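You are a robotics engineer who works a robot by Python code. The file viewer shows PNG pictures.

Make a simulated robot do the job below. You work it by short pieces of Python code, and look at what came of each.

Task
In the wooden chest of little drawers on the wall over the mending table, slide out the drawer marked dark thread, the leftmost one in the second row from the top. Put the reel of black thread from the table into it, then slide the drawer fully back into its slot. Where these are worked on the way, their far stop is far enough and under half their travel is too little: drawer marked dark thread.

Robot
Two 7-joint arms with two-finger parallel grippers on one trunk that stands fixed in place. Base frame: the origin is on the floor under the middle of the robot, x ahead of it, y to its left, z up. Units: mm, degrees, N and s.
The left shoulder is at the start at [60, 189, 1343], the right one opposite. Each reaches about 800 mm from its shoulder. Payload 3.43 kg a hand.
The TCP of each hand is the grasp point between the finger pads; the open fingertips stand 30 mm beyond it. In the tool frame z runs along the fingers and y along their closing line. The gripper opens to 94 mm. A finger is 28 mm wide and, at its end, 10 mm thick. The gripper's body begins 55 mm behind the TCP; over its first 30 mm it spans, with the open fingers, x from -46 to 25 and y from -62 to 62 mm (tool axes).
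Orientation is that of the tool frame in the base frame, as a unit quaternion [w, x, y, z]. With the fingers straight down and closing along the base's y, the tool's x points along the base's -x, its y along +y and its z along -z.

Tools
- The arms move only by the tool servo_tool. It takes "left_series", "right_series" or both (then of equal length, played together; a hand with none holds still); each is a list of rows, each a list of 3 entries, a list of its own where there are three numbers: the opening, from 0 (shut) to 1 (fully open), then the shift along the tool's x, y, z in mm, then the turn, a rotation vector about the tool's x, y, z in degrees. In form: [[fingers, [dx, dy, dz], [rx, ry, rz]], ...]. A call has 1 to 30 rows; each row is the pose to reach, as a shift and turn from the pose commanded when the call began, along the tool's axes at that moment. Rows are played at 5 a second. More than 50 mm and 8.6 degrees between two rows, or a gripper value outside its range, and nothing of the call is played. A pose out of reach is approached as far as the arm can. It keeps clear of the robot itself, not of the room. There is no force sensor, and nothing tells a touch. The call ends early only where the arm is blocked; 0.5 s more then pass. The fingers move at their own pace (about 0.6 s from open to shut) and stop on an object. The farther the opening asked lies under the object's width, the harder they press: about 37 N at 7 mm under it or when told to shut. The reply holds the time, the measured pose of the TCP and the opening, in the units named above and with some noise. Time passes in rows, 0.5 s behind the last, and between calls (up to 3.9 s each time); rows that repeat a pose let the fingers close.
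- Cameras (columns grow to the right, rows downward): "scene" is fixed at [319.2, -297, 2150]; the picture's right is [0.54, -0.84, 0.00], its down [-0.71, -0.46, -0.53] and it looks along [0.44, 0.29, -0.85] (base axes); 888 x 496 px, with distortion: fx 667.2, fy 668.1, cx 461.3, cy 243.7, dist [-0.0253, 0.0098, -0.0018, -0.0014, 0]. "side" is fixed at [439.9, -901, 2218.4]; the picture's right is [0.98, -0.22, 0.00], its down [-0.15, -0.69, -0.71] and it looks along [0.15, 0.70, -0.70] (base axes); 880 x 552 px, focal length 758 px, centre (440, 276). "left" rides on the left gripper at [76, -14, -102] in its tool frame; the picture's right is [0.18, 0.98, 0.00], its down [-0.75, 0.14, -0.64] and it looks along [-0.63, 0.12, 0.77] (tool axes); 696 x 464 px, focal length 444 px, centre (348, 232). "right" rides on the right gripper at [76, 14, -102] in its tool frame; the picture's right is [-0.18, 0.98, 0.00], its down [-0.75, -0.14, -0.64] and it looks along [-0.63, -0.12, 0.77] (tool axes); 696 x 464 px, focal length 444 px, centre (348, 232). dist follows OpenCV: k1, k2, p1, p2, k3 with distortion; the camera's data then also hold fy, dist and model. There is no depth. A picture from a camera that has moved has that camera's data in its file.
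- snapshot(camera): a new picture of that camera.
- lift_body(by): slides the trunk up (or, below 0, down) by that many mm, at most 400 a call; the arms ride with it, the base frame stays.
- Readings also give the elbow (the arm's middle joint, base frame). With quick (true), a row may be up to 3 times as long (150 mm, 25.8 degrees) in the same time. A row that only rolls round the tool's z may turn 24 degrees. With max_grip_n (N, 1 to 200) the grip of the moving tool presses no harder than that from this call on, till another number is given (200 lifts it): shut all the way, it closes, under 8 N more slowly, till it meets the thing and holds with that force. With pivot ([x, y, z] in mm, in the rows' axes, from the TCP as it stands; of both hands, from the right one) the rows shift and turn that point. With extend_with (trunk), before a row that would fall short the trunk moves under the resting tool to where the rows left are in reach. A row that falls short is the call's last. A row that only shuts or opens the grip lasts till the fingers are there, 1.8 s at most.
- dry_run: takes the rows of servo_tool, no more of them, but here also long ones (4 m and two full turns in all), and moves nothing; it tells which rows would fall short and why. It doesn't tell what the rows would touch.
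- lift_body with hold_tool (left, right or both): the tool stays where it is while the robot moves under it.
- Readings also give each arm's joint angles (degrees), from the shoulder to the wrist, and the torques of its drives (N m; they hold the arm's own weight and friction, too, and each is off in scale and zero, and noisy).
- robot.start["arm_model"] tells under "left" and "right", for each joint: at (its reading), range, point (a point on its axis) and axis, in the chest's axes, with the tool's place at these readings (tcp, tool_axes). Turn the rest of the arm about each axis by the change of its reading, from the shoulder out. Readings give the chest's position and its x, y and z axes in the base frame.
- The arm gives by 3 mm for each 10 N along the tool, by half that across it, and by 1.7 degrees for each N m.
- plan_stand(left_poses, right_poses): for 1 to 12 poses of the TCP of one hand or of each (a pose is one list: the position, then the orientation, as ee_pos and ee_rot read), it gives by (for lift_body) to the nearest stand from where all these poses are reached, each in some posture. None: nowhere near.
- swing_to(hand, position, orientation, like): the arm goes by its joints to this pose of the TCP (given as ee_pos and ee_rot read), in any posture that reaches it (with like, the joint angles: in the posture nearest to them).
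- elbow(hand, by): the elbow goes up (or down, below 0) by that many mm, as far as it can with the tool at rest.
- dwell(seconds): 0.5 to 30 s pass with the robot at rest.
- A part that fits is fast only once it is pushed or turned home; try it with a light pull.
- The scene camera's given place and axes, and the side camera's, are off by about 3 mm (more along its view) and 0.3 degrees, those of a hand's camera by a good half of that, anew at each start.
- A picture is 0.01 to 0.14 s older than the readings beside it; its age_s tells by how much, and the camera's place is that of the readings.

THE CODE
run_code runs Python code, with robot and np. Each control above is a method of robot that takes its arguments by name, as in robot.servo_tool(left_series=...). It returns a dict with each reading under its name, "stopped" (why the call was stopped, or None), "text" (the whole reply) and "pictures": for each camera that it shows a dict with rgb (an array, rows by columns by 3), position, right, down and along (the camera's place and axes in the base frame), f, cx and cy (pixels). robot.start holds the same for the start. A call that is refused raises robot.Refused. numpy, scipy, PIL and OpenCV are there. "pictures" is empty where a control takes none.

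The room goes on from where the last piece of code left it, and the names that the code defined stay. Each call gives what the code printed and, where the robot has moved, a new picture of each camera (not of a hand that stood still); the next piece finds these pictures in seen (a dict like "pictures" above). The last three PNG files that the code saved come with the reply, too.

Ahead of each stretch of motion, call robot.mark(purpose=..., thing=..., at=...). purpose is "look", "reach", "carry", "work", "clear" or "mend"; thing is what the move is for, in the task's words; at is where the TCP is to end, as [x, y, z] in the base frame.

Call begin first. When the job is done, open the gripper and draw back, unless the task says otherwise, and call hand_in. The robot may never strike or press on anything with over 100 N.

Request:
begin()

```text
The code runs in /workdir/runs/start0.
time_s: 0.0
left_ee_pos: [396.6, 189.3, 1307.3]
left_ee_rot: [0.0, 0.0, 1.0, 0.0]
left_width: 94.0
left_joint angles: [0.0, 11.5, -0.4, 115.8, 0.0, 53.1, 0.0]
left_joint torques: [0.05, -8.88, -6.94, -4.11, 0.05, -0.01, 0.0]
left_elbow: [155.8, 189.4, 1648.3]
right_ee_pos: [395.6, -189.0, 1308.7]
right_ee_rot: [0.0, -0.001, 1.0, 0.0]
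right_width: 94.2
right_joint angles: [0.0, 12.8, -3.1, 117.2, -0.1, 53.1, 0.1]
right_joint torques: [-0.03, -9.11, -5.98, -3.47, 0.08, 0.05, 0.06]
right_elbow: [154.8, -187.8, 1649.4]
trunk travel left (down, up): [-915.0, 75.0]
chest position: [2.1, -0.3, 1342.1]
chest axes: [[1.0, 0.0, -0.0013], [0.0, 1.0, 0.0], [0.0013, 0.0, 1.0]]
at 0 s; pictures: scene, right, left, side
```

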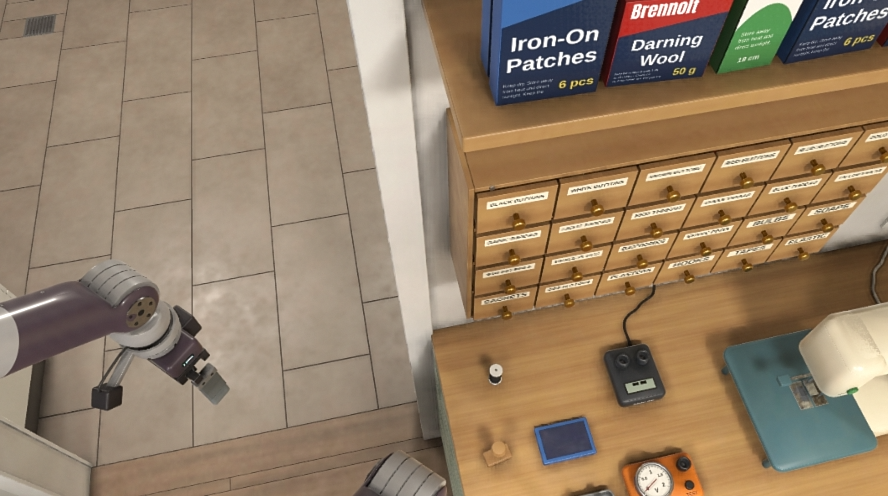

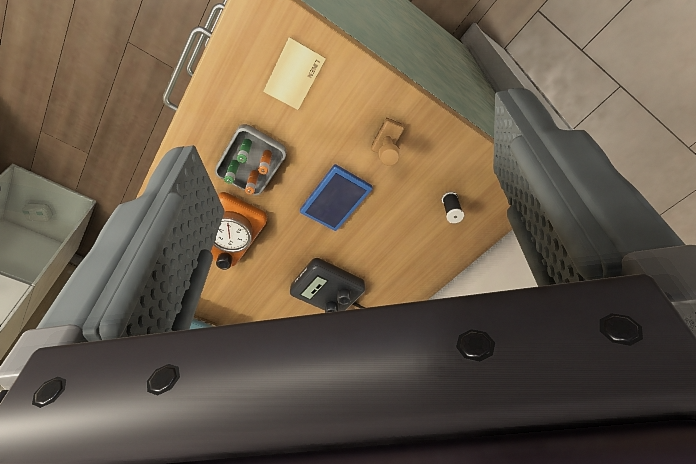

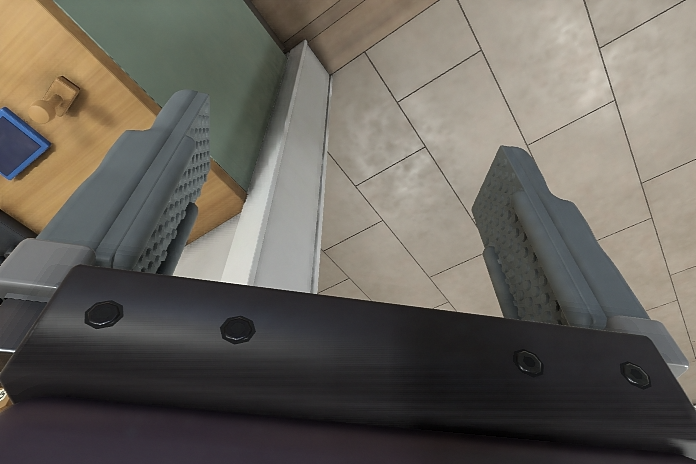

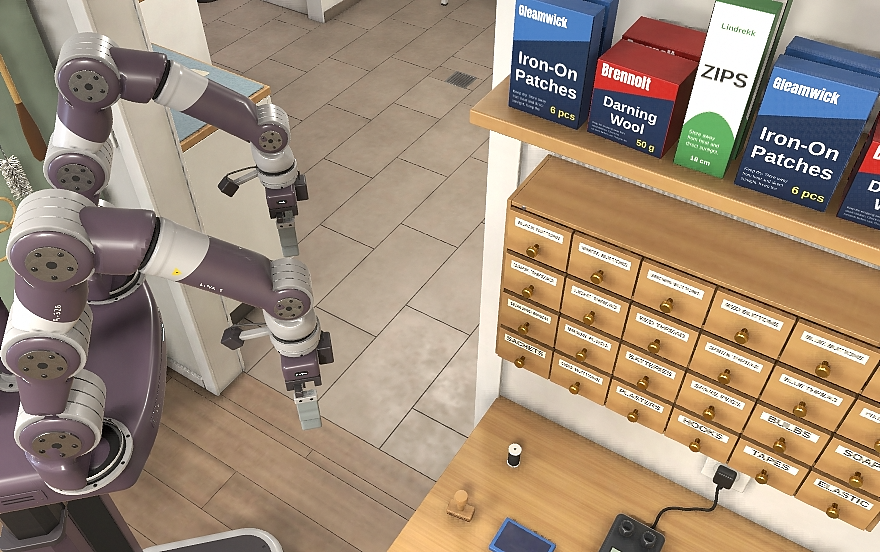

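```python
import numpy as np, cv2, os
from PIL import Image
S=robot.start
print(S.keys())
for k,v in S['pictures'].items():
    print(k,{a:(b if a!='rgb' else b.shape) for a,b in v.items()})
print(S['arm_model'])
def crop(p,box,s,name):
    im=Image.fromarray(p['rgb'] if isinstance(p,dict) else p).crop(box)
    im=im.resize((int(im.width*s),int(im.height*s)),Image.BICUBIC); im.save(name)
P=S['pictures']
crop(P['scene'],(440,160,680,400),4,'a.png')
crop(P['side'],(470,170,720,490),4,'b.png')
print(os.listdir('.'))
```

```text
dict_keys(['stopped', 'text', 'time_s', 'left_ee_pos', 'left_ee_rot', 'left_width', 'left_joint angles', 'left_joint torques', 'left_elbow', 'right_ee_pos', 'right_ee_rot', 'right_width', 'right_joint angles', 'right_joint torques', 'right_elbow', 'trunk travel left (down, up)', 'chest position', 'chest axes', 'pictures', 'arm_model'])
scene {'position': array([ 319.2, -297. , 2150. ]), 'right': array([ 0.5433, -0.8396,  0.    ]), 'down': array([-0.713 , -0.4614, -0.5279]), 'along': array([ 0.4432,  0.2868, -0.8493]), 'f': 667.2, 'cx': 461.3, 'cy': 243.7, 'fy': 668.1, 'dist': array([-0.0253,  0.0098, -0.0018, -0.0014,  0.    ]), 'model': 'radial', 'age_s': 0.084, 'rgb': (496, 888, 3)}
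right {'position': array([ 318.4, -175.1, 1411. ]), 'right': array([ 1.855e-01,  9.826e-01, -5.000e-04]), 'down': array([ 0.7532, -0.1419,  0.6423]), 'along': array([ 0.631 , -0.1195, -0.7665]), 'f': 444.5, 'cx': 348.0, 'cy': 232.0, 'age_s': 0.045, 'rgb': (464, 696, 3)}
left {'position': array([ 319.1,  175.9, 1408.2]), 'right': array([-0.1843,  0.9829,  0.001 ]), 'down': array([0.7547, 0.141 , 0.6407]), 'along': array([ 0.6296,  0.1189, -0.7677]), 'f': 444.5, 'cx': 348.0, 'cy': 232.0, 'age_s': 0.048, 'rgb': (464, 696, 3)}
side {'position': array([ 439.9, -901. , 2218.4]), 'right': array([ 0.9765, -0.2153,  0.    ]), 'down': array([-0.151 , -0.6851, -0.7126]), 'along': array([ 0.1534,  0.6959, -0.7016]), 'f': 758.3, 'cx': 440.0, 'cy': 276.0, 'age_s': 0.104, 'rgb': (552, 880, 3)}
{'left': {'at': [0.0, 11.53, -0.4, 115.81, -0.01, 53.05, 0.01], 'range': [[-129.0, 129.0], [-18.0, 155.0], [-26.0, 95.0], [2.0, 147.0], [-164.0, 164.0], [-115.0, 55.0], [-172.0, 172.0]], 'point': [[58.4, 188.8, -99.5], [58.3, 188.8, 0.5], [89.8, 188.8, 156.1], [154.3, 188.8, 305.2], [244.4, 188.8, 281.0], [391.5, 188.8, 170.7], [391.6, 188.8, 100.7]], 'axis': [[-0.0013, 0.0, 1.0], [0.0, 1.0, 0.0], [0.0, 1.0, 0.0], [0.0, 1.0, 0.0], [-0.8, 0.0, 0.6], [0.0002, 1.0, 0.0002], [-0.0013, -0.0002, 1.0]], 'slides': [False, False, False, False, False, False, False], 'tcp': [391.8, 188.9, -34.3], 'tool_axes': [[-1.0, 0.0, -0.0013], [0.0, 1.0, 0.0002], [0.0013, 0.0002, -1.0]]}, 'right': {'at': [-0.01, 12.8, -3.08, 117.2, -0.06, 53.07, 0.08], 'range': [[-129.0, 129.0], [-18.0, 155.0], [-26.0, 95.0], [2.0, 147.0], [-164.0, 164.0], [-115.0, 55.0], [-172.0, 172.0]], 'point': [[58.4, -188.8, -99.5], [58.3, -188.8, 0.5], [93.3, -188.8, 155.3], [154.1, -188.8, 306.0], [244.1, -188.8, 281.9], [391.3, -188.8, 171.6],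 [391.4, -188.8, 101.6]], 'axis': [[0.0013, 0.0, -1.0], [-0.0002, 1.0, 0.0], [-0.0002, 1.0, 0.0], [-0.0002, 1.0, 0.0], [0.8003, 0.0002, -0.5997], [-0.0008, 1.0, -0.0008], [0.0014, -0.0008, -1.0]], 'slides': [False, False, False, False, False, False, False], 'tcp': [391.6, -188.9, -33.4], 'tool_axes': [[-1.0, 0.0006, -0.0014], [0.0006, 1.0, -0.0008], [0.0014, -0.0008, -1.0]]}}
['now.json', '.link', '.new', 'a.png', '.mark', '.shown', 'printed.txt', 'pics', 'b.png']
at 0 s; pictures: a.png, b.png
```

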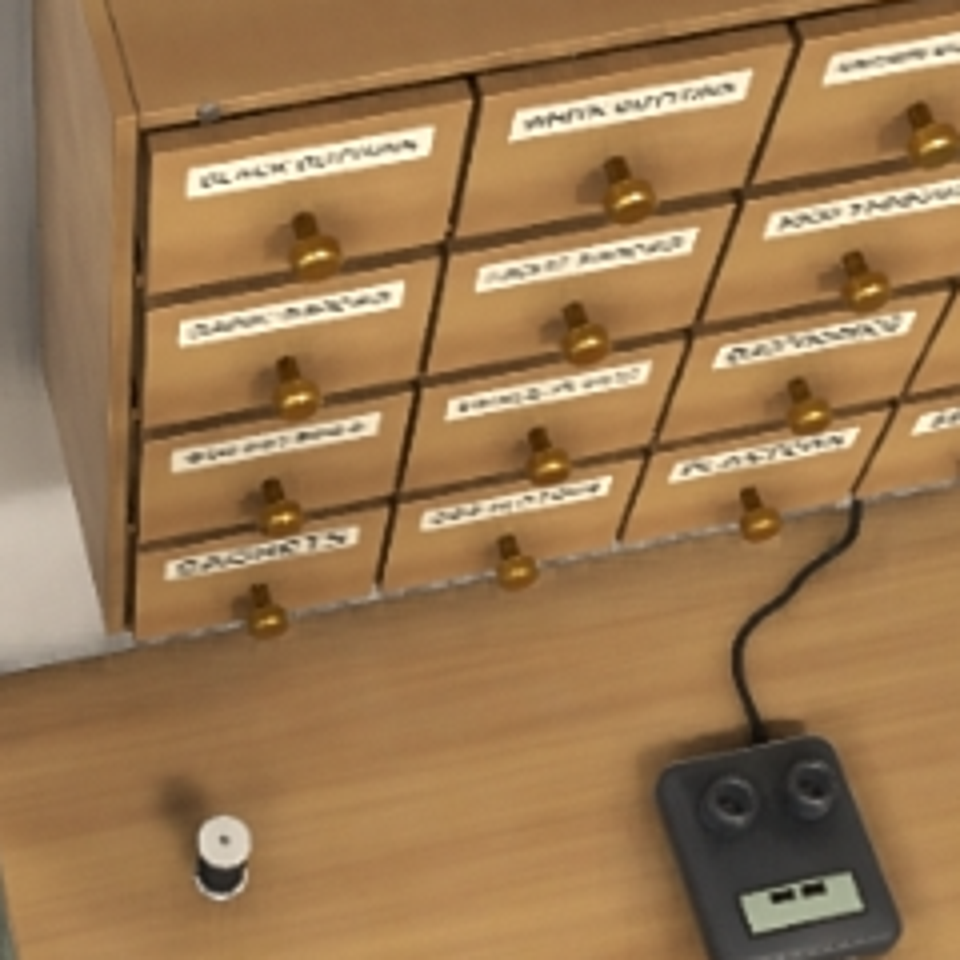

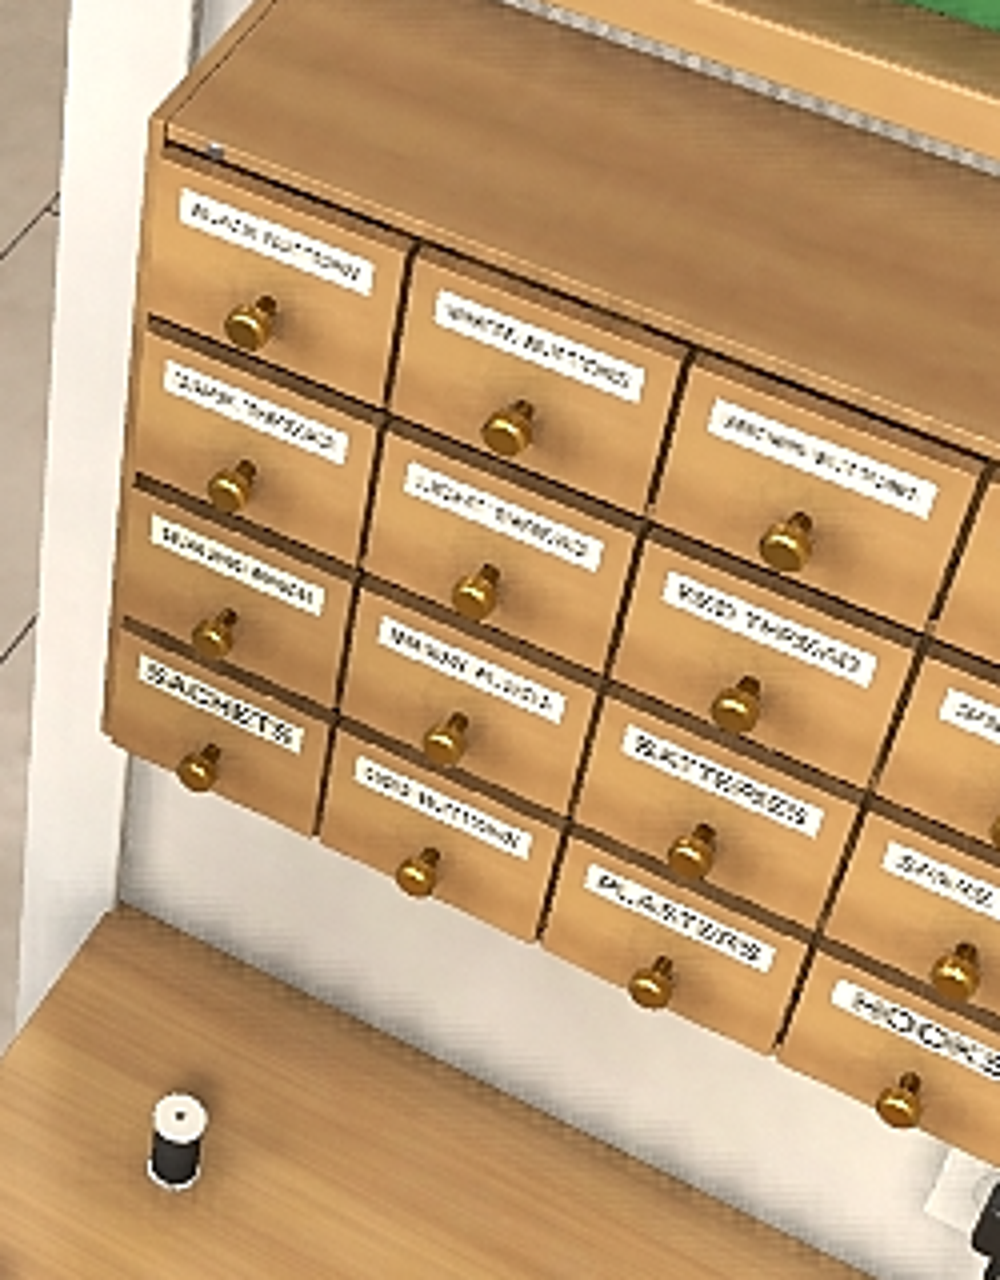

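```python
def ray(p,u,v):
    f=p['f']; fy=p.get('fy',f)
    if 'dist' in p and p['dist'] is not None:
        K=np.array([[f,0,p['cx']],[0,fy,p['cy']],[0,0,1]])
        x,y=cv2.undistortPoints(np.array([[[u,v]]],float),K,np.array(p['dist'],float))[0,0]
    else: x,y=(u-p['cx'])/f,(v-p['cy'])/fy
    d=np.array(p['along'])+x*np.array(p['right'])+y*np.array(p['down'])
    return np.array(p['position'],float),d/np.linalg.norm(d)
def proj(p,X):
    d=np.array(X,float)-p['position']; c=np.array([d@p['right'],d@p['down'],d@p['along']])
    f=p['f']; fy=p.get('fy',f)
    if 'dist' in p and p['dist'] is not None:
        K=np.array([[f,0,p['cx']],[0,fy,p['cy']],[0,0,1]])
        return cv2.projectPoints(c[None],np.zeros(3),np.zeros(3),K,np.array(p['dist'],float))[0][0,0]
    return np.array([p['cx']+f*c[0]/c[2],p['cy']+fy*c[1]/c[2]])
def tri(*obs):
    A=np.zeros((3,3));b=np.zeros(3);rs=[]
    for p,(u,v) in obs:
        o,d=ray(p,u,v);M=np.eye(3)-np.outer(d,d);A+=M;b+=M@o;rs.append((o,M))
    X=np.linalg.solve(A,b)
    return X,[round(float(np.linalg.norm(M@(X-o))),1) for o,M in rs]
sc=lambda x,y:(440+x/4-.5,160+y/4-.5)
sd=lambda x,y:(470+x/4-.5,170+y/4-.5)
pts={'k11':((315,256),(248,326)),'k12':((630,199),(507,432)),'k13':((932,143),(786,547)),
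'k21':((297,397),(231,489)),'k22':((586,343),(475,597)),'k23':((866,289),(735,708)),
'k31':((281,515),(213,637)),'k32':((548,462),(446,743)),'k33':((809,412),(691,856)),
'k41':((267,620),(198,771)),'k42':((517,570),(417,876)),'k43':((759,522),(651,988)),
'reeltop':((224,840),(180,1116)),'nail':((208,112),(216,151)),
'c12':((445,243),(383,419)),'c22':((417,382),(358,576)),'c32':((394,497),(336,714)),
'c13':((741,192),(645,525)),'c23':((692,332),(604,684)),
'L1':((146,302),(148,322)),'L2':((142,433),(135,482)),'L3':((138,546),(122,624)),
'TL':((118,118),(152,120))}
W={}
for k,(a,b) in pts.items():
    X,r=tri((P['scene'],sc(*a)),(P['side'],sd(*b)));W[k]=X;print(k,X.round(1),r)
print(tri((P['scene'],sc(224,840)),(P['side'],sd(180,1116)),(P['right'],(455,215))))
crop(P['right'],(400,160,520,260),8,'a.png')
crop(P['scene'],(470,350,520,400),16,'b.png')
crop(P['side'],(490,430,540,480),16,'c.png')
```

```text
k11 [ 759.1  -99.9 1433.7] [0.4, 0.4]
k12 [ 835.1 -175.1 1433. ] [0.6, 0.6]
k13 [ 912.2 -249.3 1430.7] [0.7, 0.7]
k21 [ 759.6  -99.9 1344.2] [0.7, 0.7]
k22 [ 835.9 -174.7 1342.2] [0.7, 0.7]
k23 [ 911.2 -249.5 1342.7] [0.8, 0.8]
k31 [ 759.8  -99.6 1254.7] [0.2, 0.2]
k32 [ 837.  -173.7 1252.1] [0.3, 0.3]
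k33 [ 912.3 -249.2 1251.8] [0.2, 0.2]
k41 [ 759.6  -99.6 1164.9] [0.6, 0.6]
k42 [ 835.5 -174.7 1164. ] [0.4, 0.4]
k43 [ 912.1 -249.2 1161.5] [0.7, 0.7]
reeltop [778.2 -83.6 857.5] [0.5, 0.5]
nail [ 753.8  -60.3 1488.6] [0.7, 0.7]
c12 [ 809.4 -124.6 1397.4] [0.0, 0.0]
c22 [ 809.  -124.9 1307.6] [0.6, 0.6]
c32 [ 808.7 -125.3 1220.7] [1.1, 1.1]
c13 [ 885.4 -199.7 1396.7] [1.2, 1.2]
c23 [ 884.8 -200.4 1306.8] [1.1, 1.1]
L1 [ 735.5  -51.3 1396.5] [0.8, 0.8]
L2 [ 736.4  -50.8 1305. ] [0.0, 0.0]
L3 [ 736.1  -50.9 1215.7] [0.3, 0.3]
TL [ 734.9  -39.3 1490.7] [0.3, 0.3]
(array([777.90997546, -84.64712063, 853.80393824]), [1.8, 3.2, 4.9])
at 0 s; pictures: a.png, b.png, c.png
```

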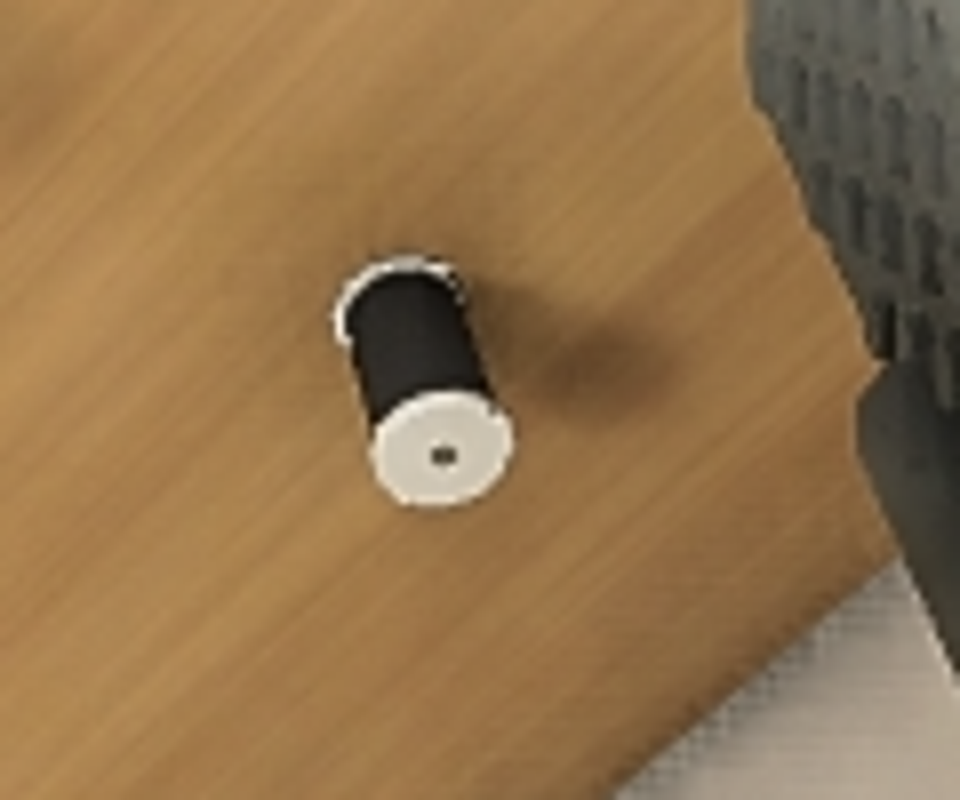

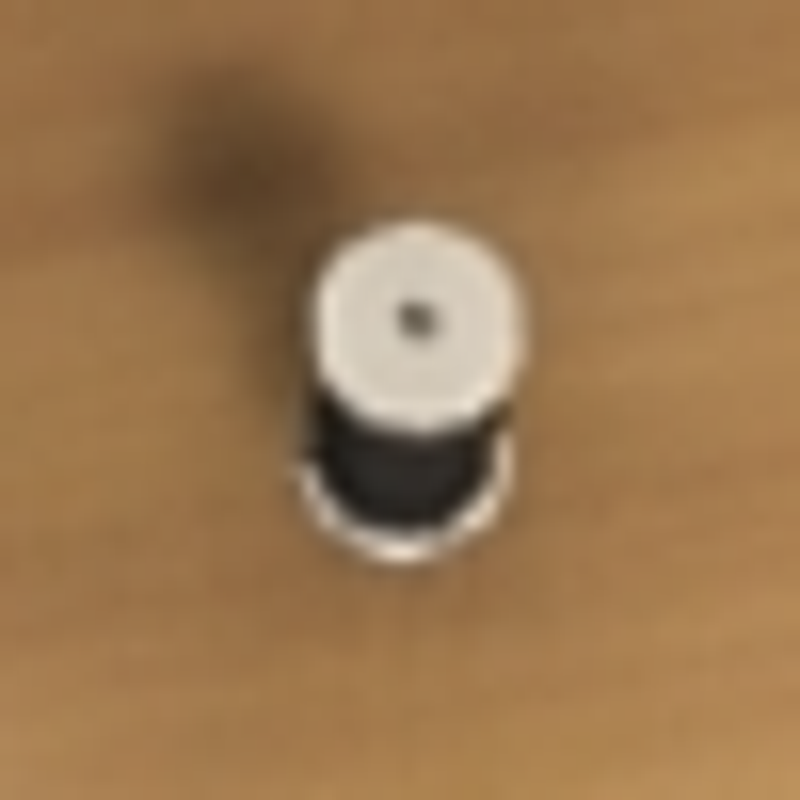

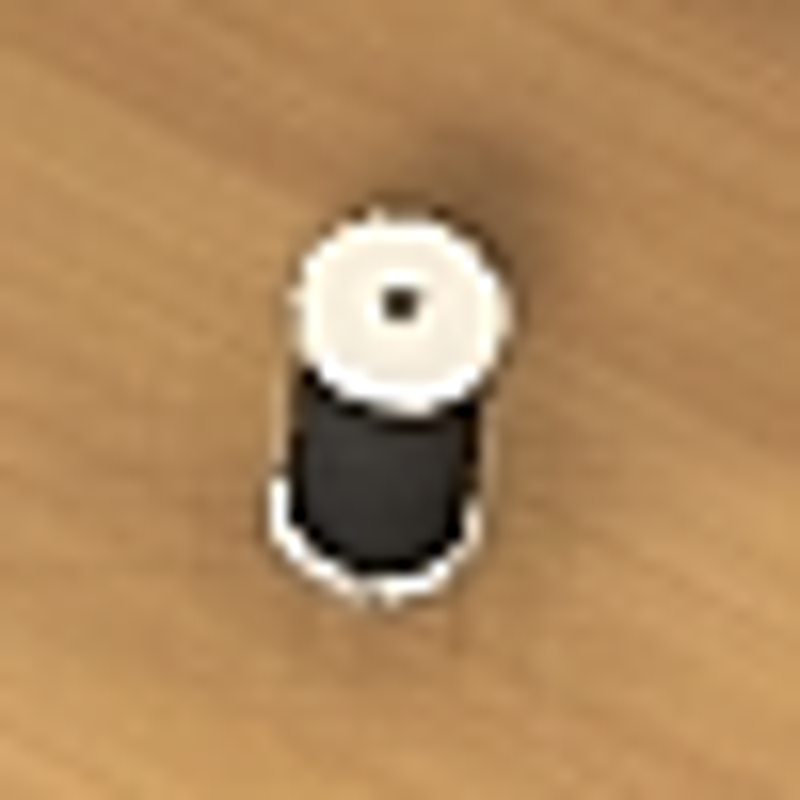

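```python
K=np.array([W[k] for k in W if k.startswith('k')])
c=K[:,:2].mean(0);_,_,vt=np.linalg.svd(K[:,:2]-c);u2=vt[0]*np.sign(vt[0][0])
print('u',u2,np.degrees(np.arctan2(u2[1],u2[0])))
crop(P['scene'],(400,0,640,240),4,'a.png')
crop(P['side'],(440,60,680,300),4,'b.png')
crop(P['side'],(380,360,680,552),4,'c.png')
```

```text
u [ 0.71378557 -0.7003643 ] -44.456239458240795
at 0 s; pictures: a.png, b.png, c.png
```

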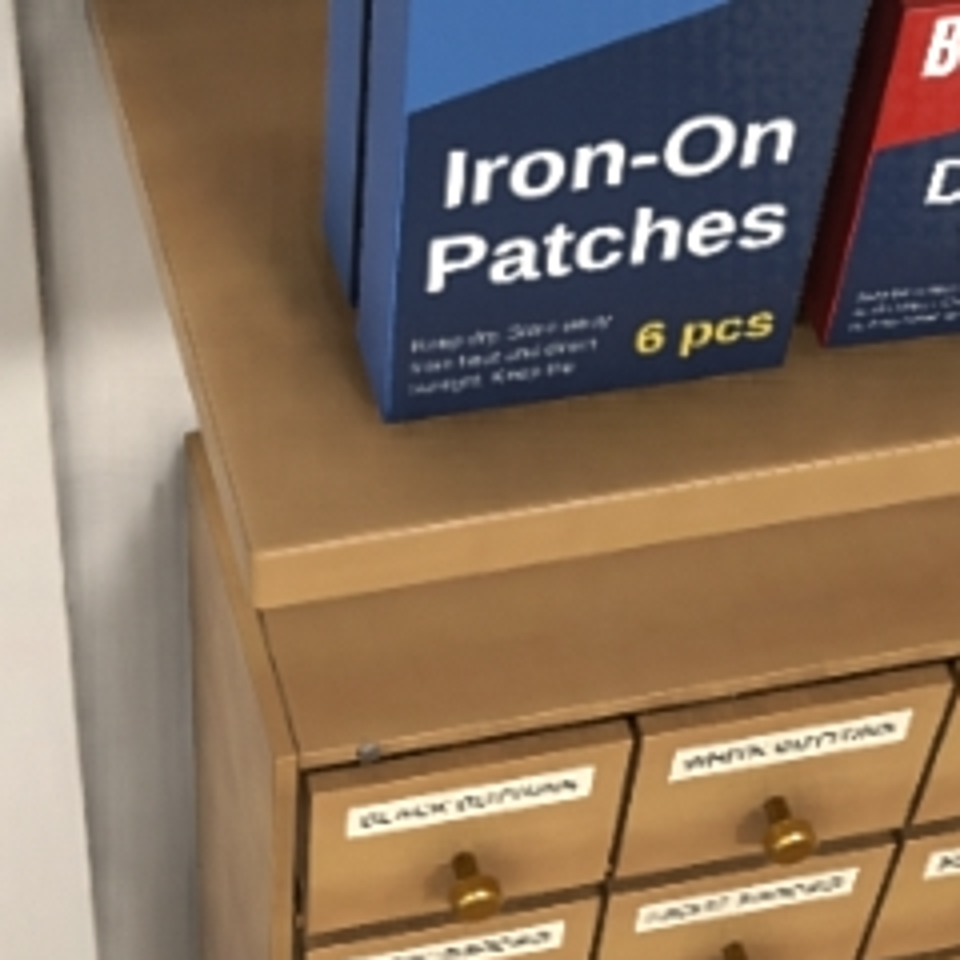

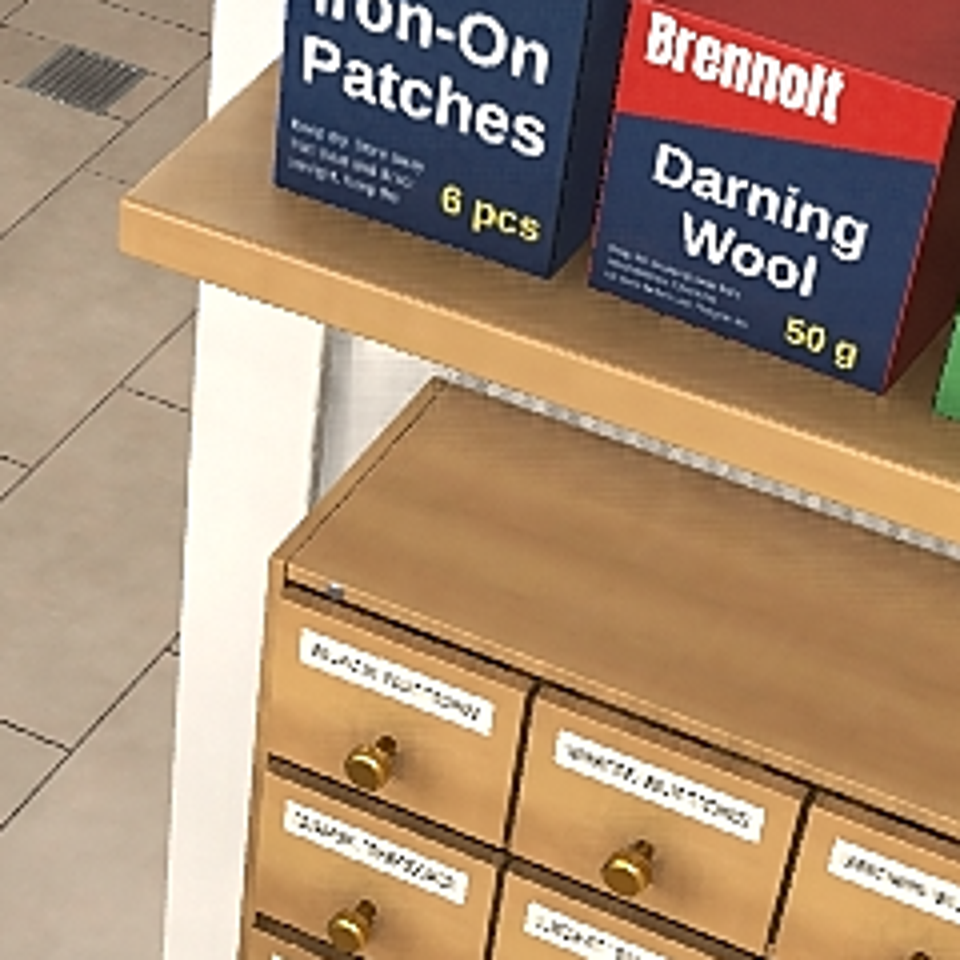

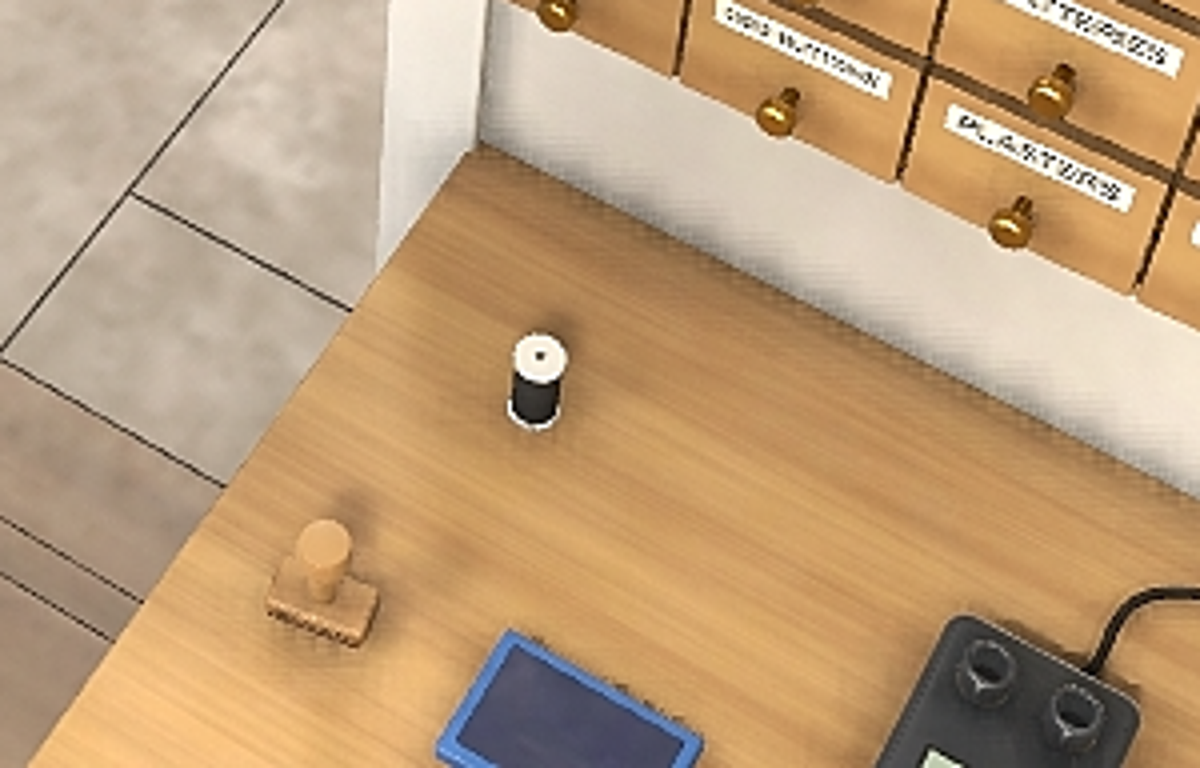

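```python
U=np.array([u2[0],u2[1],0]);N=np.array([-u2[1],u2[0],0]);Z=np.array([0,0,1.])
O=W['k21'].copy();O[2]=0
loc=lambda X:np.array([(X-O)@U,(X-O)@N,X[2]]).round(1)
glob=lambda a,b,z:O+a*U+b*N+z*Z
for k in W: print(k,loc(W[k]))
s1=lambda x,y:(400+x/4-.5,y/4-.5); s2=lambda x,y:(440+x/4-.5,60+y/4-.5); s3=lambda x,y:(380+x/4-.5,360+y/4-.5)
for k,a,b in [('chest back top',s1(187,434),s2(432,378)),('chest front top',s1(279,760),s2(272,558)),('shelf top',s1(254,553),s2(122,200)),('shelf bot',s1(256,609),s2(121,250)),
  ('table corner',(432,330),s3(476,143)),('stamp top',(498.5,447.5),s3(324,543)),('pad corner',(534.5,425),s3(511,630)),
  ('reel top',(470+417/16-.5,350+322/16-.5),(490+400/16-.5,430+305/16-.5)),('reel bot',(470+404/16-.5,350+462/16-.5),(490+377/16-.5,430+510/16-.5))]:
    X,r=tri((P['scene'],a),(P['side'],b));W[k]=X;print(k,X.round(1),loc(X),r)
print(tri((P['scene'],(470+417/16-.5,350+322/16-.5)),(P['right'],(400+443/8-.5,160+452/8-.5))))
print(tri((P['side'],(490+400/16-.5,430+305/16-.5)),(P['right'],(400+443/8-.5,160+452/8-.5))))
print(tri((P['scene'],(498.5,447.5)),(P['side'],s3(324,543)),(P['right'],(388,155)),(P['left'],(40,113))))
for cam,px in(('scene',212/16),('side',210/16),('right',140/8)):
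    p=P[cam];print(cam,px*((W['reel top']-p['position'])@p['along'])/p['f'])
crop(P['scene'],(470,215,560,285),12,'a.png')
crop(P['side'],(495,245,575,320),12,'b.png')
```

```text
k11 [-4.0000e-01 -4.0000e-01  1.4337e+03]
k12 [ 1.065e+02 -8.000e-01  1.433e+03]
k13 [2.1350e+02 2.0000e-01 1.4307e+03]
k21 [   0.     0.  1344.2]
k22 [ 106.8    0.  1342.2]
k23 [ 2.1300e+02 -6.0000e-01  1.3427e+03]
k31 [-1.0000e-01  4.0000e-01  1.2547e+03]
k32 [ 106.9    1.5 1252.1]
k33 [2.1350e+02 4.0000e-01 1.2518e+03]
k41 [-2.0000e-01  2.0000e-01  1.1649e+03]
k42 [ 1.065e+02 -2.000e-01  1.164e+03]
k43 [2.1340e+02 2.0000e-01 1.1615e+03]
reeltop [  1.8  24.7 857.5]
nail [ -31.9   24.2 1488.6]
c12 [  52.8   17.3 1397.4]
c22 [  52.8   16.8 1307.6]
c32 [  52.8   16.3 1220.7]
c13 [ 159.6   16.9 1396.7]
c23 [ 159.7   16.  1306.8]
L1 [ -51.2   17.8 1396.5]
L2 [ -50.9   18.8 1305. ]
L3 [ -51.1   18.5 1215.7]
TL [ -60.1   26.  1490.7]
chest back top [ 830.    57.1 1492.7] [ -59.8  161.4 1492.7] [0.7, 0.7]
chest front top [ 734.2  -40.3 1492.1] [ -59.9   24.7 1492.1] [0.8, 0.8]
shelf top [ 660.6  -78.1 1682.4] [ -85.9  -53.8 1682.4] [0.7, 0.7]
shelf bot [ 660.4  -79.  1663.8] [ -85.5  -54.6 1663.8] [1.0, 1.0]
table corner [795.4  87.8 811.5] [-106.   159.   811.5] [1.0, 1.0]
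stamp top [ 641.2 -172.9  875.1] [ -33.4 -135.   875.1] [0.2, 0.2]
pad corner [ 732.7 -205.3  813.5] [ 54.5 -94.1 813.5] [2.1, 2.1]
reel top [778.  -83.8 857.6] [  1.9  24.4 857.6] [0.6, 0.6]
reel bot [777.9 -84.5 809.3] [  2.2  23.8 809.3] [0.8, 0.8]
(array([780.2179409 , -85.50632315, 849.15628405]), [2.9, 2.9])
(array([776.28927322, -87.03534654, 857.50340204]), [3.5, 3.5])
(array([ 641.45146991, -172.91348085,  866.24105045]), [2.0, 4.4, 6.5, 2.8])
scene 27.050344585588974
side 27.265283633113974
right 27.688707380759357
at 0 s; pictures: a.png, b.png
```

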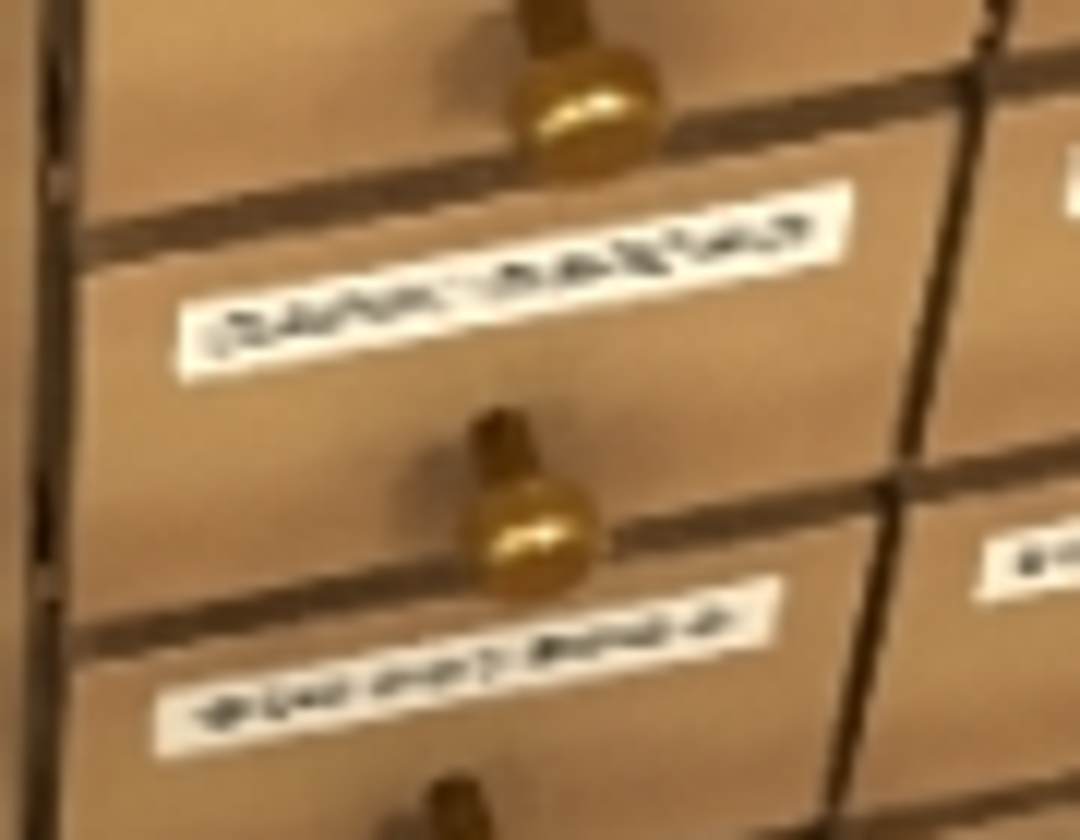

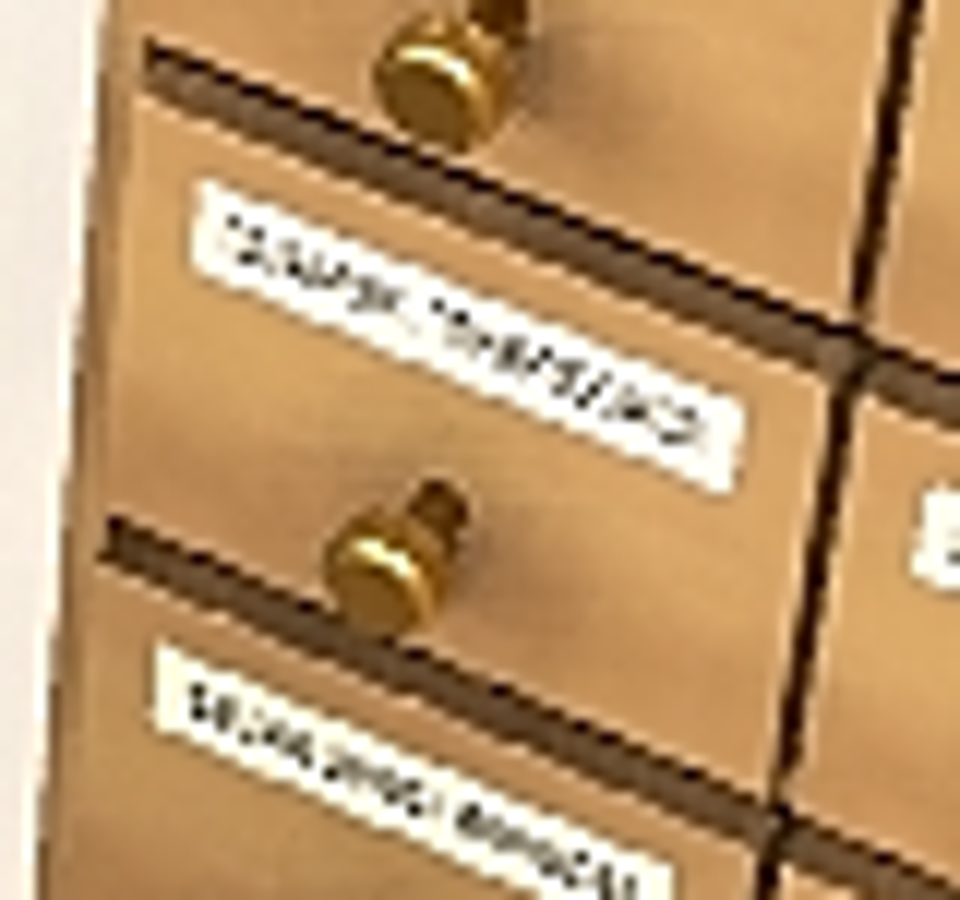

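```python
from scipy.spatial.transform import Rotation as Rot, Slerp
np.set_printoptions(suppress=True,precision=2)
def q2R(q): return Rot.from_quat([q[1],q[2],q[3],q[0]])
def R2q(R):
    x,y,z,w=R.as_quat();return [float(w),float(x),float(y),float(z)]
def ori(head,pitch,roll=0):
    h,p=np.radians(head),np.radians(pitch)
    z=np.array([np.cos(h)*np.cos(p),np.sin(h)*np.cos(p),-np.sin(p)]);y=np.array([-np.sin(h),np.cos(h),0]);x=np.cross(y,z)
    return Rot.from_matrix(np.c_[x,y,z])*Rot.from_euler('z',roll,degrees=True)
HN=np.degrees(np.arctan2(N[1],N[0]));print(HN, R2q(ori(0,90)))
cmd={'p':np.array(S['right_ee_pos'],float),'R':q2R(S['right_ee_rot']),'g':1.0}
def to_rows(poses,c=None):
    c=c or cmd
    return [[float(np.clip(g,0,1)),[float(v) for v in c['R'].inv().apply(p-c['p'])],[float(v) for v in (c['R'].inv()*R).as_rotvec(degrees=True)]] for p,R,g in poses]
def line(p1,R1,g1,n,c=None,ease=True):
    c=c or cmd; sl=Slerp([0,1],Rot.concatenate([c['R'],R1]));out=[]
    for i in range(1,n+1):
        t=i/n; s=(0.5*t+0.5*(3*t*t-2*t**3)) if ease else t
        out.append((c['p']+(p1-c['p'])*s,sl(min(s,1)),c['g']+(g1-c['g'])*s))
    return out
def steps(poses,c=None):
    c=c or cmd;p,R=c['p'],c['R'];a=[];b=[]
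    for q,Q,g in poses: a.append(np.linalg.norm(q-p));b.append(np.degrees((R.inv()*Q).magnitude()));p,R=q,Q
    return len(poses),round(max(a),1),round(max(b),1)
last={}
def show(r):
    last.clear();last.update(r)
    p=np.array(r['right_ee_pos']);print('stopped',r['stopped'],'t',r['time_s'],'pos',p,'loc',loc(p),'err',(p-cmd['p']).round(1),'rot err',(q2R(r['right_ee_rot'])*cmd['R'].inv()).as_rotvec(degrees=True),'w',r['right_width'])
    print(' joints',r['right_joint angles'],'torq',r['right_joint torques'],'chest',r['chest position'],'elbow',r['right_elbow'])
def play(poses,**kw):
    r=robot.servo_tool(right_series=to_rows(poses),**kw)
    cmd['p'],cmd['R'],cmd['g']=poses[-1];show(r);return r
Rk=ori(HN,15)
pre=glob(0,-75,1344+5)
ps=line(pre,Rk,0.5,13);print(steps(ps))
ps2=ps+[(glob(0,-20,1349),Rk,.5),(glob(0,-120,1349),Rk,.5)]
print(robot.dry_run(right_series=to_rows(ps2))['text'])
for h,pt in((8,40),(8,45),(8,48),(8,52)):
    R=ori(h,pt);p=np.array([778,-84,850.])-15*R.apply([0,0,1])
    print('reel',h,pt,robot.plan_stand(right_poses=[list(map(float,p))+R2q(R)])['text'])
for h,pt in((45,40),(45,45),(45,50),(30,50),(30,55),(15,55),(15,60)):
    R=ori(h,pt);p=glob(0,-5,1358)-15*R.apply([0,0,1])
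    print('drawer',h,pt,robot.plan_stand(right_poses=[list(map(float,p))+R2q(R)])['text'])
```

```text
45.543760541759205 [3.061616997868383e-17, 0.0, 1.0, 0.0]
(13, np.float64(30.4), np.float64(8.3))
right hand would fall short: row 15 (row 15: joint 6 at its end (1 is at the shoulder); short by 24.0 mm and 1.0 degrees; another posture of the arm reaches the last pose; with extend_with the robot looks for a place from which the rows are in reach)
reel 8 40 by: -300.0
reel 8 45 by: None
reel 8 48 by: None
reel 8 52 by: None
drawer 45 40 by: None
drawer 45 45 by: None
drawer 45 50 by: None
drawer 30 50 by: None
drawer 30 55 by: None
drawer 15 55 by: None
drawer 15 60 by: None
at 0 s; pictures: scene, side
```

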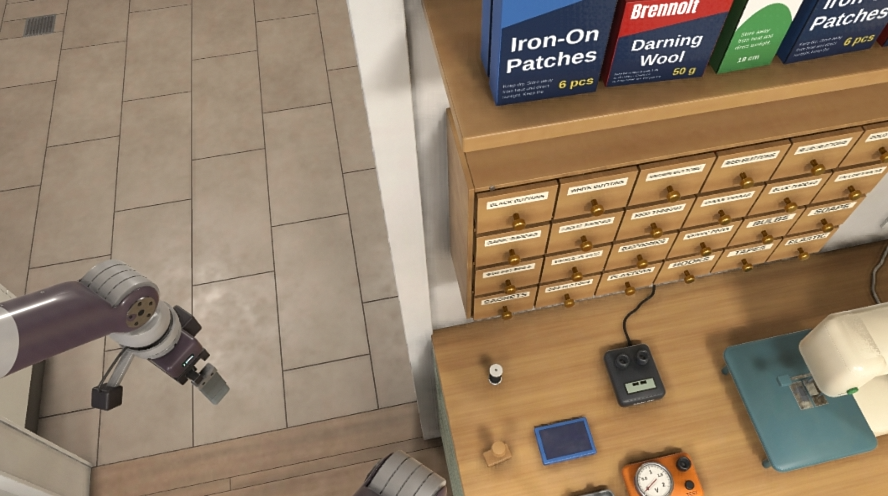

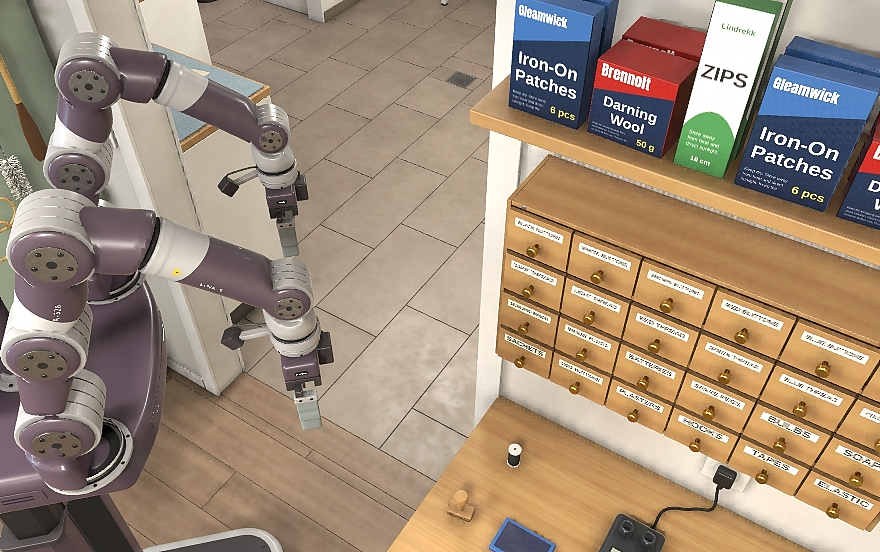

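```python
from scipy.optimize import least_squares
M=S['arm_model']['right'];q0=np.array(M['at']);rng=np.array(M['range'])
PT=np.array(M['point']);AX=np.array(M['axis']);AX/=np.linalg.norm(AX,axis=1)[:,None]
TA=Rot.from_matrix(np.array(M['tool_axes']).T);TCP0=np.array(M['tcp'])
CR=Rot.from_matrix(np.array(S['chest axes']).T);CP=np.array(S['chest position'])
def rod(a,t):
    K=np.array([[0,-a[2],a[1]],[a[2],0,-a[0]],[-a[1],a[0],0]]);return np.eye(3)+np.sin(t)*K+(1-np.cos(t))*K@K
CRm=CR.as_matrix();TAm=TA.as_matrix()
def fk(q,dz=0,allp=False):
    R=np.eye(3);t=np.zeros(3);J=[]
    for i in range(7):
        J.append(R@PT[i]+t)
        Ri=rod(AX[i],np.radians(q[i]-q0[i]));t=t+R@(PT[i]-Ri@PT[i]);R=R@Ri
    p=CRm@(R@TCP0+t)+CP+[0,0,dz];Q=CRm@R@TAm
    if allp: return p,Q,[CRm@j+CP+[0,0,dz] for j in J]
    return p,Q
def ik(p,R,qi,dz=0,w=0.01):
    Rm=R.as_matrix();qi=np.clip(qi,rng[:,0]+1.01,rng[:,1]-1.01)
    def f(q):
        a,B=fk(q,dz);return np.r_[a-p,300*Rot.from_matrix(B@Rm.T).as_rotvec(),w*(q-qi)]
    s=least_squares(f,qi,bounds=(rng[:,0]+1,rng[:,1]-1));e=f(s.x)
    return s.x,np.linalg.norm(e[:3]),np.degrees(np.linalg.norm(e[3:6])/300)
print(fk(q0))
best=0
for q3 in np.arange(-26,95,1.):
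  for q4 in np.arange(2,147,1.):
    _,_,J=fk([0,60,q3,q4,0,0,0],0,True);d=np.linalg.norm(J[5]-J[1])
    if d>best:best=d;bq=(q3,q4)
print(best,bq)
for pt in (0,15,30):
  for n in (-75,-20,-120):
    for seed in ([0,60,10,40,60,40,-60],[0,60,10,40,-70,-40,70]):
        q,e,er=ik(glob(0,n,1349),ori(HN,pt),np.array(seed,float));print(pt,n,q.round(0),round(e,1),round(er,1))
```

```text
(array([ 393.66, -189.2 , 1308.19]), array([[-1.,  0.,  0.],
       [ 0.,  1., -0.],
       [-0., -0., -1.]]))
593.8344454871366 (np.float64(-13.0), np.float64(20.0))
0 -75 [  11.   35.   69.    3.  101.   54. -110.] 9.4 3.7
0 -75 [ 12.  46.  24.  56. -70. -64.  50.] 0.0 0.0
0 -20 [   7.   52.   48.    3.  100.   54. -107.] 0.3 0.1
0 -20 [  8.  55.  18.  45. -70. -58.  56.] 0.0 0.0
0 -120 [  13.   23.   82.    3.  101.   54. -111.] 17.1 6.7
0 -120 [ 17.  40.  27.  62. -72. -69.  47.] 0.0 0.0
15 -75 [  12.   39.   30.   48.   90.   54. -112.] 0.6 0.3
15 -75 [ 12.  44.  17.  58. -88. -54.  65.] 0.0 0.0
15 -20 [   7.   49.   26.   33.   85.   50. -101.] 0.0 0.0
15 -20 [  7.  54.  10.  48. -91. -50.  73.] 0.0 0.0
15 -120 [  15.   27.   43.   48.   90.   54. -114.] 6.8 2.9
15 -120 [ 16.  38.  20.  65. -88. -58.  60.] 0.0 0.0
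30 -75 [ 10.  43.  19.  48.  66.  51. -91.] 0.0 0.0
30 -75 [  10.   47.    8.   56. -112.  -50.   87.] 0.0 0.0
30 -20 [  5.  57.   8.  35.  60.  51. -78.] 0.0 0.0
30 -20 [   5.   59.    1.   42. -119.  -50.  100.] 0.0 0.0
30 -120 [ 14.  35.  23.  55.  69.  53. -98.] 0.0 0.0
30 -120 [  14.   40.   12.   64. -109.  -52.   79.] 0.0 0.0
at 0 s; pictures: none, as the robot has not moved
```

```python
for dz in (0,75):
  for pt in (20,25,30,35,40):
    o=[]
    for n in (-20,-130):
        q,e,er=ik(glob(0,n,1350),ori(HN,pt),np.array([0,50,10,50,60,40,-60.]),dz);o.append((q.round(0),round(e,1)))
    print(dz,pt,o)
print('place')
for h in (0,8,20,30,45):
  for pt in (40,45,50,55):
    R=ori(h,pt);p=glob(0,-15,1358)-15*R.apply([0,0,1])
    q,e,er=ik(p,R,np.array([0,60,0,40,20,40,-20.]),75);_,_,J=fk(q,75,True)
    print(h,pt,q.round(0),round(e,1),round(er,1),round(np.linalg.norm(J[5]-J[1])))
for pt in (40,45,48,50):
    R=ori(8,pt);p=np.array([778,-84,853.])-15*R.apply([0,0,1])
    for sh in (330,280):
        ps=line(p+[0,0,sh],R,.5,12)
        print(pt,sh,robot.dry_run(right_series=to_rows(ps))['text'])
```

```text
0 20 [(array([  6.,  52.,  16.,  39.,  78.,  49., -96.]), np.float64(0.0)), (array([  16.,   50.,  -12.,   86.,   88.,   54., -119.]), np.float64(3.5))]
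0 25 [(array([  6.,  54.,  11.,  39.,  69.,  49., -88.]), np.float64(0.0)), (array([  16.,   43.,    4.,   74.,   80.,   54., -111.]), np.float64(0.0))]
0 30 [(array([  5.,  58.,   5.,  38.,  60.,  51., -79.]), np.float64(0.0)), (array([  15.,   35.,   21.,   59.,   70.,   53., -100.]), np.float64(0.0))]
0 35 [(array([  5.,  64.,  -5.,  38.,  51.,  54., -70.]), np.float64(0.0)), (array([ 14.,  36.,  17.,  59.,  62.,  53., -93.]), np.float64(0.0))]
0 40 [(array([  3.,  66., -12.,  42.,  45.,  54., -66.]), np.float64(6.2)), (array([ 13.,  38.,  13.,  58.,  54.,  54., -85.]), np.float64(0.0))]
75 20 [(array([   6.,   56.,   23.,   36.,   85.,   48., -106.]), np.float64(0.0)), (array([  16.,   35.,   38.,   54.,   90.,   54., -122.]), np.float64(3.4))]
75 25 [(array([  6.,  57.,  18.,  38.,  77.,  47., -99.]), np.float64(0.0)), (array([  16.,   37.,   33.,   55.,   83.,   53., -117.]), np.float64(0.0))]
75 30 [(array([  5.,  59.,  13.,  38.,  68.,  47., -91.]), np.float64(0.0)), (array([  15.,   38.,   29.,   57.,   76.,   51., -111.]), np.float64(0.0))]
75 35 [(array([  5.,  62.,   8.,  38.,  58.,  48., -82.]), np.float64(0.0)), (array([  14.,   39.,   25.,   58.,   69.,   49., -104.]), np.float64(0.0))]
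75 40 [(array([  4.,  66.,   2.,  35.,  49.,  51., -72.]), np.float64(0.0)), (array([ 13.,  40.,  21.,  58.,  61.,  48., -96.]), np.float64(0.0))]
place
0 40 [ -9.  40.  27.  45. -20.  20.  24.] 0.0 0.0 532
0 45 [ -8.  48.  12.  50. -14.  26.  18.] 0.0 0.0 547
0 50 [-8. 54.  5. 46. -9. 36. 14.] 0.0 0.0 564
0 55 [-8. 62. -1. 37. -6. 48. 11.] 0.0 0.0 581
8 40 [-6. 46. 10. 59.  6. 14. -7.] 0.0 0.0 531
8 45 [-6. 50.  7. 54.  3. 24. -4.] 0.0 0.0 546
8 50 [-6. 54.  4. 47.  2. 35. -3.] 0.0 0.0 562
8 55 [-6. 62. -2. 38.  1. 47. -2.] 0.0 0.0 580
20 40 [ -2.  44.  20.  49.  37.  23. -46.] 0.0 0.0 537
20 45 [ -3.  51.   8.  50.  25.  29. -35.] 0.0 0.0 552
20 50 [ -3.  56.   3.  45.  17.  39. -27.] 0.0 0.0 567
20 55 [ -4.  64.  -3.  35.  12.  51. -21.] 0.0 0.0 584
30 40 [  1.  47.  20.  42.  45.  33. -61.] 0.0 0.0 549
30 45 [ -0.  54.   8.  44.  35.  38. -51.] 0.0 0.0 562
30 50 [ -1.  60.   1.  39.  26.  46. -42.] 0.0 0.0 577
30 55 [ -2.  70. -12.  38.  20.  54. -36.] 3.4 0.6 587
45 40 [  4.  61.   8.  33.  48.  52. -71.] 0.0 0.0 577
45 45 [  3.  71. -12.  41.  40.  54. -64.] 2.1 0.4 584
45 50 [  2.  70. -12.  42.  35.  54. -60.] 9.9 2.1 582
45 55 [  1.  68. -12.  44.  29.  54. -57.] 18.2 3.8 581
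40 330 every row is in reach
40 280 every row is in reach
45 330 every row is in reach
45 280 every row is in reach
48 330 every row is in reach
48 280 every row is in reach
50 330 every row is in reach
50 280 every row is in reach
at 0 s; pictures: scene, side
```

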